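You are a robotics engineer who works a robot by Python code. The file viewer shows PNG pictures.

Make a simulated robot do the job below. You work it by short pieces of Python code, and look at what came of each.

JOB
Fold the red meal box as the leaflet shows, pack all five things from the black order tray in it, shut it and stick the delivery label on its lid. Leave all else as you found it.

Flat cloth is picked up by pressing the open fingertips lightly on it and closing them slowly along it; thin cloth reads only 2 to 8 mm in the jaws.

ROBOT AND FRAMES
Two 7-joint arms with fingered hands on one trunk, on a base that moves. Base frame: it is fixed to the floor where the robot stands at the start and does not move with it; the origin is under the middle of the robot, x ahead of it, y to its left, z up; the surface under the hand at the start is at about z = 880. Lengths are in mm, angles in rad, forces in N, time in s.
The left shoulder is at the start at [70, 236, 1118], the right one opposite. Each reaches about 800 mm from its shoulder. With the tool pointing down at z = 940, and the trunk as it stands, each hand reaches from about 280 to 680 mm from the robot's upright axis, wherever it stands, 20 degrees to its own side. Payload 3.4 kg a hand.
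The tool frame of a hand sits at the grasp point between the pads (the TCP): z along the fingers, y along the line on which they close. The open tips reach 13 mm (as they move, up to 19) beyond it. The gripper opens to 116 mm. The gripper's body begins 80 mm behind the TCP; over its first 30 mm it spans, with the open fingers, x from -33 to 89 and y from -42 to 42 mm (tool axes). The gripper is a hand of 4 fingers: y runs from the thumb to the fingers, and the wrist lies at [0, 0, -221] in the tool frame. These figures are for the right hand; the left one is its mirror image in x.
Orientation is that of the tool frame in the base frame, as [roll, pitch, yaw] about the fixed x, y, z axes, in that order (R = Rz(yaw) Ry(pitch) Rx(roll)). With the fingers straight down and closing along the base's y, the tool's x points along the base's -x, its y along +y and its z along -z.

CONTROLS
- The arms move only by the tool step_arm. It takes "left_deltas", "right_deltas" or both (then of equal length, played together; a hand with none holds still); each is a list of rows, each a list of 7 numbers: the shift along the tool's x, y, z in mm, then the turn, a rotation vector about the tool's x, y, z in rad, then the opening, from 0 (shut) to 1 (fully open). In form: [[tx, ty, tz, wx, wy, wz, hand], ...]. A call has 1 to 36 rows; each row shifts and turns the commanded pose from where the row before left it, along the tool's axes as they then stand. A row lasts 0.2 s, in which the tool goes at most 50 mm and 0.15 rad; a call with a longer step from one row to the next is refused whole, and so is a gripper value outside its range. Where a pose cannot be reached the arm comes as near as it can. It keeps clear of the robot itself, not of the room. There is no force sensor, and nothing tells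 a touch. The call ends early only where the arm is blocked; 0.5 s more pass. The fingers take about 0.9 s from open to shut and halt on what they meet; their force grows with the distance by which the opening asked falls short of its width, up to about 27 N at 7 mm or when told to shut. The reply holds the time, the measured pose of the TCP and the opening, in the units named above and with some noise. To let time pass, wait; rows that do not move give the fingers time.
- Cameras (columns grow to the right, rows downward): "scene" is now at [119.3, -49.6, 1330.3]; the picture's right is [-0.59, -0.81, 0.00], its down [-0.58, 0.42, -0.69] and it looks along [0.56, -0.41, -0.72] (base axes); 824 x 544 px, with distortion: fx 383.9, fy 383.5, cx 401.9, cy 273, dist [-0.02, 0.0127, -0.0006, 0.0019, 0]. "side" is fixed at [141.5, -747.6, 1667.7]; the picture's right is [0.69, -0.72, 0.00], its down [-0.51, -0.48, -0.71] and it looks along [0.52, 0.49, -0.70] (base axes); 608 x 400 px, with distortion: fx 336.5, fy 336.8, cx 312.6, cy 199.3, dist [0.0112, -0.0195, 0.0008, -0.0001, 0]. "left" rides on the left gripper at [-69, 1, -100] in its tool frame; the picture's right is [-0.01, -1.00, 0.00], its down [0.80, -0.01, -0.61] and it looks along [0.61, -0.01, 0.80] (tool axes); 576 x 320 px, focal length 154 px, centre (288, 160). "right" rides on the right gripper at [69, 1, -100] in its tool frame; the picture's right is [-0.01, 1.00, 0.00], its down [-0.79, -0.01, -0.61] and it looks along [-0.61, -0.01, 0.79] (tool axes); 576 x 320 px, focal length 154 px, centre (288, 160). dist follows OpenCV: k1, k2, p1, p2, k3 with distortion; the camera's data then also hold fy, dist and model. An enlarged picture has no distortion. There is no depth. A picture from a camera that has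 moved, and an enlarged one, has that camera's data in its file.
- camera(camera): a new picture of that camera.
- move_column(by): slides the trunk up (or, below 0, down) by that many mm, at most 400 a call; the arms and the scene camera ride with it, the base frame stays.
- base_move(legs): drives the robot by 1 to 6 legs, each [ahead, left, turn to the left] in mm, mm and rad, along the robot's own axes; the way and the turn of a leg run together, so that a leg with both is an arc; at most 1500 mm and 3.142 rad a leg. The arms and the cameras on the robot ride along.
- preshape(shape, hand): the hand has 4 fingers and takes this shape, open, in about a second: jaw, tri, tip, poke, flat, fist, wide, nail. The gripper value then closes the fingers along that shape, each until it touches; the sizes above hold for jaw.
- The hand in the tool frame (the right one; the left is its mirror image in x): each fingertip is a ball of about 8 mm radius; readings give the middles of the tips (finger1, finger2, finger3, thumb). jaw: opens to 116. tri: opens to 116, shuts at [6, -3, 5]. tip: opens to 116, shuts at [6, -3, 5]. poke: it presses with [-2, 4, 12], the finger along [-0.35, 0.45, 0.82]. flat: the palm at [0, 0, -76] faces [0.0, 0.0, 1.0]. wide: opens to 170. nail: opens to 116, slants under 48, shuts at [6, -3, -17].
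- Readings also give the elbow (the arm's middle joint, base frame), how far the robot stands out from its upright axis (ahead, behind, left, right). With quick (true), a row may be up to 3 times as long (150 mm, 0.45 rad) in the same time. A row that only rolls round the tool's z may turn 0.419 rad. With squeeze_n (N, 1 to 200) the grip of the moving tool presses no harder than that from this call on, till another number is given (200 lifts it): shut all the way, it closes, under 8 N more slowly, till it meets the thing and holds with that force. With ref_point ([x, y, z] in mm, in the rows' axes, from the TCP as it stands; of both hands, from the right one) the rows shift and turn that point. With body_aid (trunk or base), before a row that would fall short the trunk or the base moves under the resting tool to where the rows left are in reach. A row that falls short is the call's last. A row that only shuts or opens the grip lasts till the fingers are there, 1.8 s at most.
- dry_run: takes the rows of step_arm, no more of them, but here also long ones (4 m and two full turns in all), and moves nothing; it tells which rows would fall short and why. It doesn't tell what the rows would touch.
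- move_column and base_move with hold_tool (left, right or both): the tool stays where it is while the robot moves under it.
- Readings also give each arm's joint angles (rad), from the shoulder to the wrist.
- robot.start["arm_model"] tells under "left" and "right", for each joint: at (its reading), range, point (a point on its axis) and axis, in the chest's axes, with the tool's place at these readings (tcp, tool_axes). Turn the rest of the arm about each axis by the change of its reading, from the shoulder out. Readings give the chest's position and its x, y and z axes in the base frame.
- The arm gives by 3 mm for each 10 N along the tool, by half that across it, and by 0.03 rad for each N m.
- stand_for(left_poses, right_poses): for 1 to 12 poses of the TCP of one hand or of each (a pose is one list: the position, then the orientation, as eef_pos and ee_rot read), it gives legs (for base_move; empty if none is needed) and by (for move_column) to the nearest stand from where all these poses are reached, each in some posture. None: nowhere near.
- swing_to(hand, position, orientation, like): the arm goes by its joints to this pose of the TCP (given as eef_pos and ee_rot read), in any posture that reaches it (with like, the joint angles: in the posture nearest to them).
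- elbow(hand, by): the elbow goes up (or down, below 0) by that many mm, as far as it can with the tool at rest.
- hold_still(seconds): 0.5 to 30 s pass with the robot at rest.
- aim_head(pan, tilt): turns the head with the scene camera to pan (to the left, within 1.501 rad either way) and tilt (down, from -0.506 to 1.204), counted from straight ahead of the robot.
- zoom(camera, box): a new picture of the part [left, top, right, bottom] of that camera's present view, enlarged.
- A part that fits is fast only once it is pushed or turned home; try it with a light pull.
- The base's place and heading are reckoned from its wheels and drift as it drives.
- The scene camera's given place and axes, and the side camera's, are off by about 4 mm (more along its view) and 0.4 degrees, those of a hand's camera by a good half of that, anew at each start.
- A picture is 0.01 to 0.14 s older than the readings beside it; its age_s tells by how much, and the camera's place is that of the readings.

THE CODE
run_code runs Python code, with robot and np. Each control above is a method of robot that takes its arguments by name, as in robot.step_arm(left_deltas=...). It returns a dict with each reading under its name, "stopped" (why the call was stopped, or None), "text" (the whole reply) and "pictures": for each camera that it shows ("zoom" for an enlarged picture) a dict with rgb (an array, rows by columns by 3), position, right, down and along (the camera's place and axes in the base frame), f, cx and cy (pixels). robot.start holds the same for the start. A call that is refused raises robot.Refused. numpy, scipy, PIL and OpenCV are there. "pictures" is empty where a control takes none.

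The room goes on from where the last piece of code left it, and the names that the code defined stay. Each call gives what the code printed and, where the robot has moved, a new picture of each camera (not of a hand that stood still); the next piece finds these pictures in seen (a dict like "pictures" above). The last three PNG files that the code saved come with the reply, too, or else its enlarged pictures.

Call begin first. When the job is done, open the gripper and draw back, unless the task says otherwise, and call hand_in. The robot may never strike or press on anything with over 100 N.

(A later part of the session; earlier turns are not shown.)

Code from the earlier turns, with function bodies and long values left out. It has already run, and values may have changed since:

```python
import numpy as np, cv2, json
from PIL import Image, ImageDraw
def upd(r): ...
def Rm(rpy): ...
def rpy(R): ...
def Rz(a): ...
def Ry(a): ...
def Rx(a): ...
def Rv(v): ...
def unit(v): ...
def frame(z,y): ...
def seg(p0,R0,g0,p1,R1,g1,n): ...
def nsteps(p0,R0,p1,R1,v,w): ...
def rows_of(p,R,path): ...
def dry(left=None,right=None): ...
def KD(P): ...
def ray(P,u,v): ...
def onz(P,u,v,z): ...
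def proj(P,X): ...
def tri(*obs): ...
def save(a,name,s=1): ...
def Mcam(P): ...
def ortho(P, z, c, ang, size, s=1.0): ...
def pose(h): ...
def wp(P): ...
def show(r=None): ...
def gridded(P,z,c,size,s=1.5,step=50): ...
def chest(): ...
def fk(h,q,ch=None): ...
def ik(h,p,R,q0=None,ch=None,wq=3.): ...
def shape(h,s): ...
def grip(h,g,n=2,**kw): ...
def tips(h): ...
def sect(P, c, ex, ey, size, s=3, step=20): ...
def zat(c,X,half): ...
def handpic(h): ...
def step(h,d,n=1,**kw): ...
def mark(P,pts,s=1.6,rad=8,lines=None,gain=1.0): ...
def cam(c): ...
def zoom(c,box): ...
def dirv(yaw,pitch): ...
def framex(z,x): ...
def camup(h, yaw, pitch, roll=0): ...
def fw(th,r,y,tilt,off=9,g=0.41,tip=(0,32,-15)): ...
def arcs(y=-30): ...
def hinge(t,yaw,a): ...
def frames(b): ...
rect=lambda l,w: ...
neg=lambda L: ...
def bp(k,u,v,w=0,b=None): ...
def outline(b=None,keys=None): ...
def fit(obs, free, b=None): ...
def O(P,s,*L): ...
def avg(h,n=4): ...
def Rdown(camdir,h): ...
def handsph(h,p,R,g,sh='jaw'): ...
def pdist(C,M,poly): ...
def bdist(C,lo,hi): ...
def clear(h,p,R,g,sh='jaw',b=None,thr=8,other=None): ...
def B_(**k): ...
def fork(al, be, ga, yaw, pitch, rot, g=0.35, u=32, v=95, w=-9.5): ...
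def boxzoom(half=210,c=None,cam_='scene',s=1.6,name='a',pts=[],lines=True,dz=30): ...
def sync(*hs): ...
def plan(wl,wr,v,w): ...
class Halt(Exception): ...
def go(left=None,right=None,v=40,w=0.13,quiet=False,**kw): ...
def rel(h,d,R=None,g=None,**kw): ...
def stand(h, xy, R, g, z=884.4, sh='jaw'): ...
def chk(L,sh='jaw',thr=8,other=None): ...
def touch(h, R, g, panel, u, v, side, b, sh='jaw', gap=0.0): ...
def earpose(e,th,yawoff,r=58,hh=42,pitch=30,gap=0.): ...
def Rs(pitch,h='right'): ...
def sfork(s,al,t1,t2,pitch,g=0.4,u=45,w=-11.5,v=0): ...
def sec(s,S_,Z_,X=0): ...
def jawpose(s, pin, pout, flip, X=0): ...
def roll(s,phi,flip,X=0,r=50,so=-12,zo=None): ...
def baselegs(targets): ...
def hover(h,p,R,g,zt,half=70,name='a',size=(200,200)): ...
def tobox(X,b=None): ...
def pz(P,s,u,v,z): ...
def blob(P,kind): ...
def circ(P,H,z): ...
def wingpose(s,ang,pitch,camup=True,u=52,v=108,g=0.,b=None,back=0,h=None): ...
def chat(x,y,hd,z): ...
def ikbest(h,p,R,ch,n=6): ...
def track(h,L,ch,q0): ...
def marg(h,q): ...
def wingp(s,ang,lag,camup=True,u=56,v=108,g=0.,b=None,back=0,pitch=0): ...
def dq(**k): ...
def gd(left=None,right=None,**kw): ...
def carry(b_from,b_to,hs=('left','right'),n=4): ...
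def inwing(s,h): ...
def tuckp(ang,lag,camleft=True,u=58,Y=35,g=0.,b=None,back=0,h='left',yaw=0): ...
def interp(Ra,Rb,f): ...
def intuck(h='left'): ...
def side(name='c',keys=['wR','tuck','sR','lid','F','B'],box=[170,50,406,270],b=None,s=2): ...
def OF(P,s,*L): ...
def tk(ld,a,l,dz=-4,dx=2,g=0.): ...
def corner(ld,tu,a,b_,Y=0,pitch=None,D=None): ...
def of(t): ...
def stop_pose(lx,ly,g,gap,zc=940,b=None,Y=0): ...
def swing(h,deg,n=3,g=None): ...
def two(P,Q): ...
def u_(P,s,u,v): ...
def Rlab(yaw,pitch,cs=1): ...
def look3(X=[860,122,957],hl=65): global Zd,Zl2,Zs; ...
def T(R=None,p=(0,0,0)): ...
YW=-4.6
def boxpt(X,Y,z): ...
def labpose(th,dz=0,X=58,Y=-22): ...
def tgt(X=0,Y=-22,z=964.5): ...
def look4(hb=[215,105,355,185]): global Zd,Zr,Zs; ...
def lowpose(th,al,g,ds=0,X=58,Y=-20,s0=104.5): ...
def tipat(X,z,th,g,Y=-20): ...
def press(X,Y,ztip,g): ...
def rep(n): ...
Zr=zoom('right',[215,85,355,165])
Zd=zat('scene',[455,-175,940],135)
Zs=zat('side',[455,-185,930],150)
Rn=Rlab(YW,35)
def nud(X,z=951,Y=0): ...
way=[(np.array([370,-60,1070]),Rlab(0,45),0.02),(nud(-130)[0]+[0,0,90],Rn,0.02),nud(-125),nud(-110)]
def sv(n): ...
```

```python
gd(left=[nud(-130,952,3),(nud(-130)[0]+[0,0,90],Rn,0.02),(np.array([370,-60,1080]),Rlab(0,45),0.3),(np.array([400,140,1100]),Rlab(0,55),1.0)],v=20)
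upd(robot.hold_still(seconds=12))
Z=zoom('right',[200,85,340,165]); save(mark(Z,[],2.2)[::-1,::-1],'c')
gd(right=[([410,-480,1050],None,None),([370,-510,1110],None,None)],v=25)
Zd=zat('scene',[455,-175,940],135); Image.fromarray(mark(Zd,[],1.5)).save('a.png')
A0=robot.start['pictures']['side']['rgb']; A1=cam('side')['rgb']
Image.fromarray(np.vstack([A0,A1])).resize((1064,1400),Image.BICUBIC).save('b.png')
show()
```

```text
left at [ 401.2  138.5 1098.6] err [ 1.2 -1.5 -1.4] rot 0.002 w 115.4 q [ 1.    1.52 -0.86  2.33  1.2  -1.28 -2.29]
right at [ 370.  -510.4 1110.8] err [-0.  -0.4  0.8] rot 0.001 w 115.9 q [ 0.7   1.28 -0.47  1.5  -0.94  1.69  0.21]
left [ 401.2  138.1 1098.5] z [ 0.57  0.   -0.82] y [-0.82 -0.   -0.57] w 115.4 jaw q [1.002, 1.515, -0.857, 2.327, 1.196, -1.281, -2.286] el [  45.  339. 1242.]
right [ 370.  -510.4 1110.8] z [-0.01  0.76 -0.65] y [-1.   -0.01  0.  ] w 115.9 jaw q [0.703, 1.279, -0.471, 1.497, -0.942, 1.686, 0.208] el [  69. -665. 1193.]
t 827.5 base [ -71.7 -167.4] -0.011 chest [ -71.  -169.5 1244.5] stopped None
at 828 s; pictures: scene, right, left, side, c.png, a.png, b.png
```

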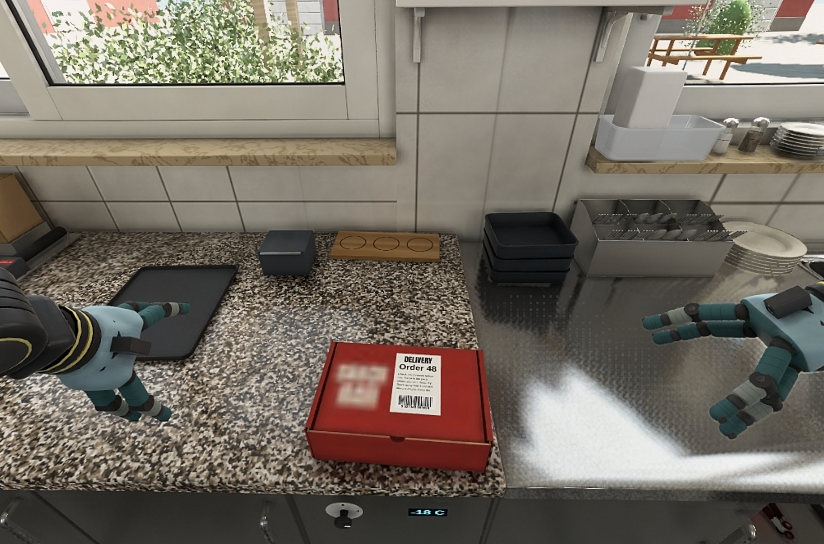

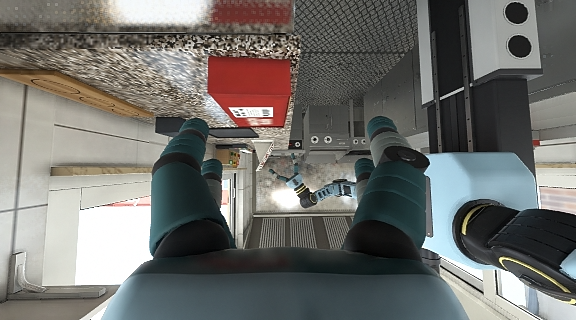

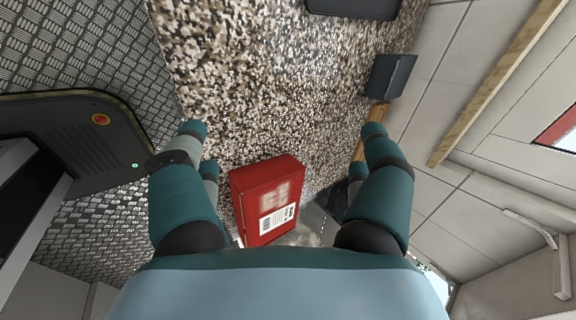

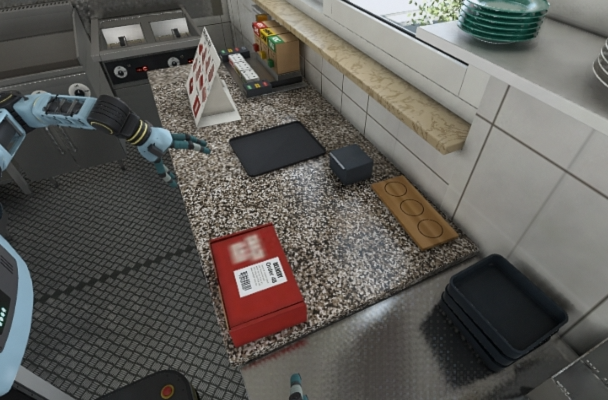

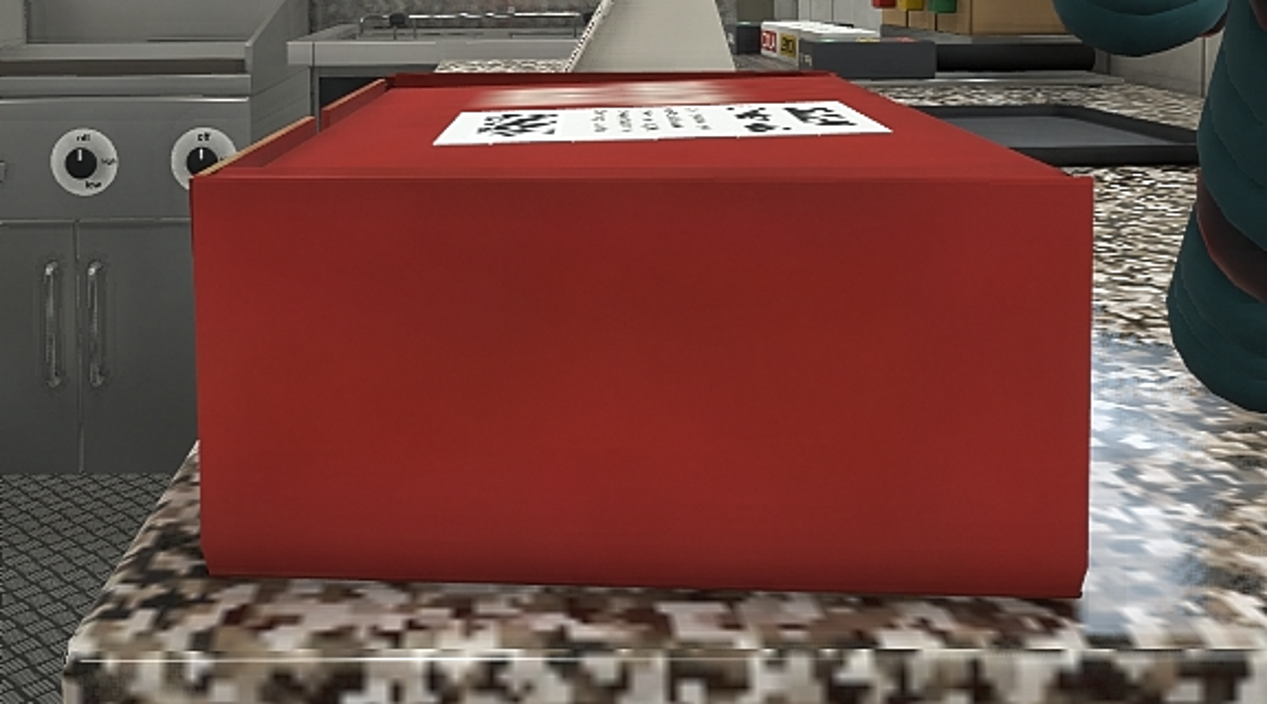

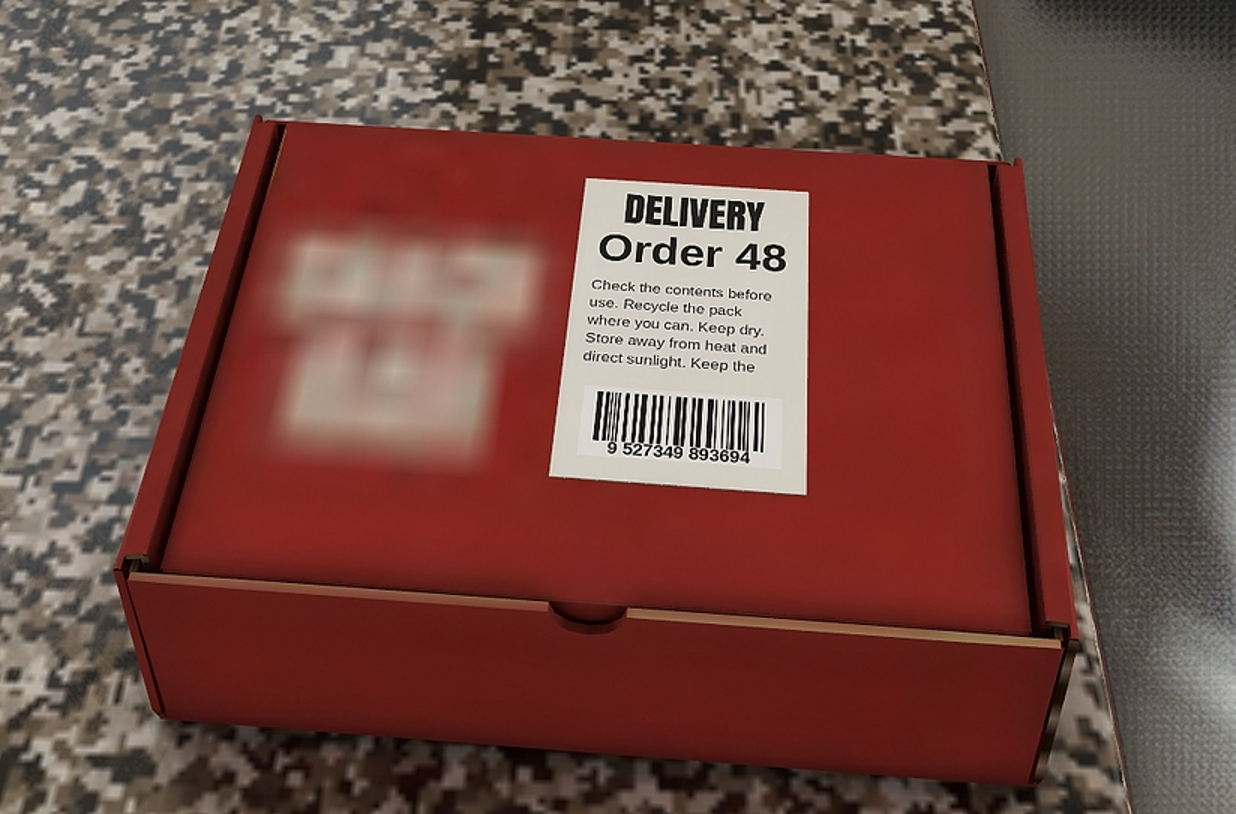

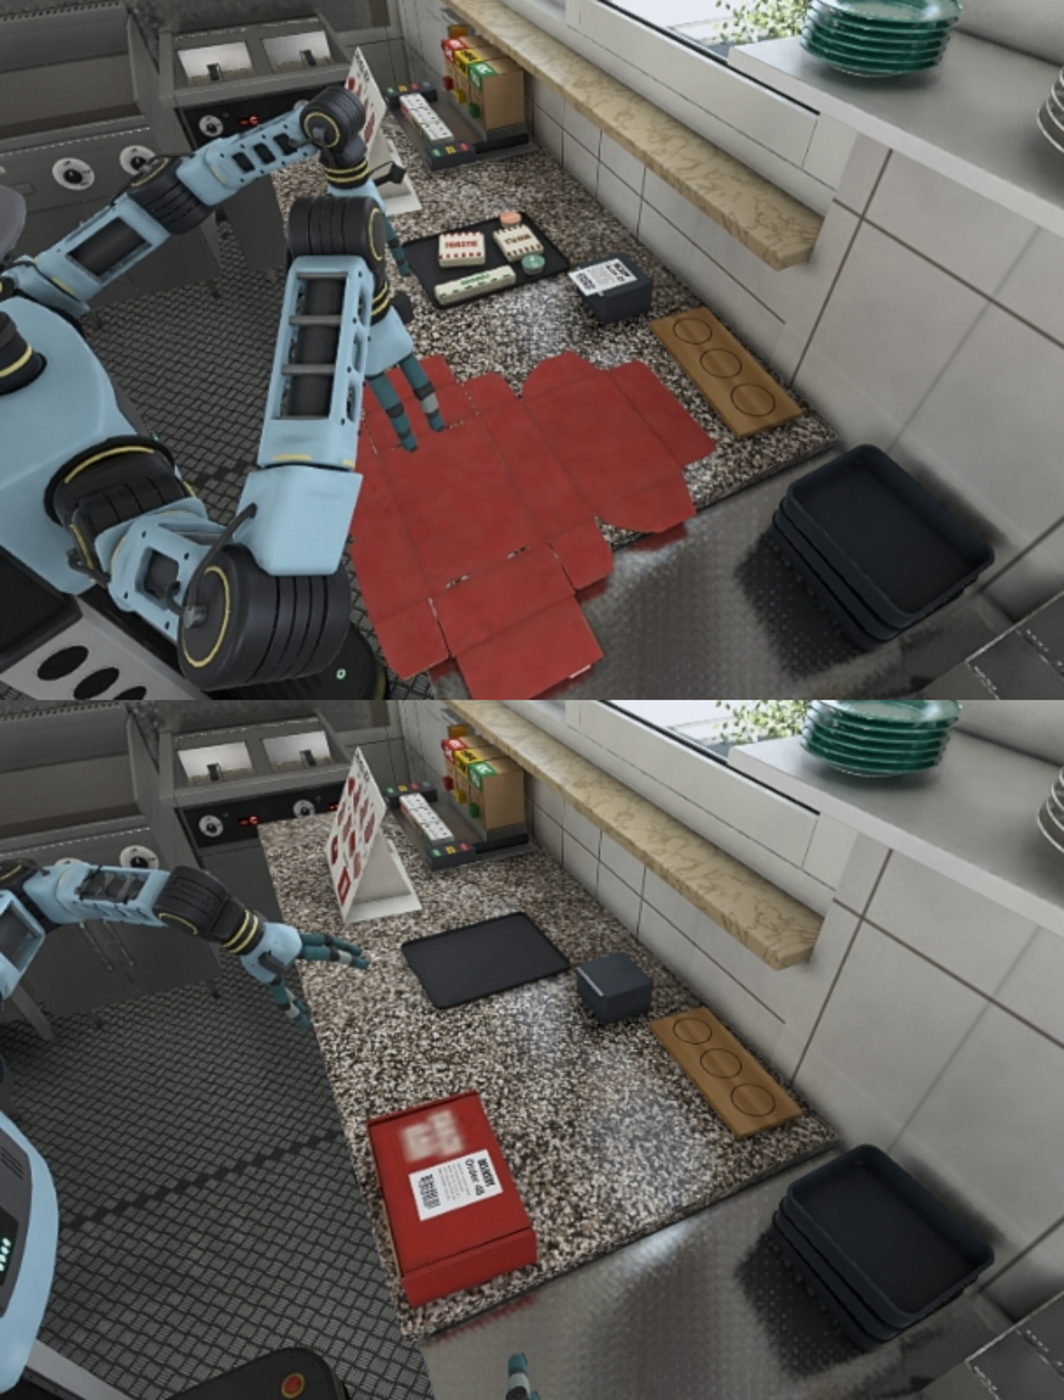

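Request:
hand_in()

```text
Handed in.
```

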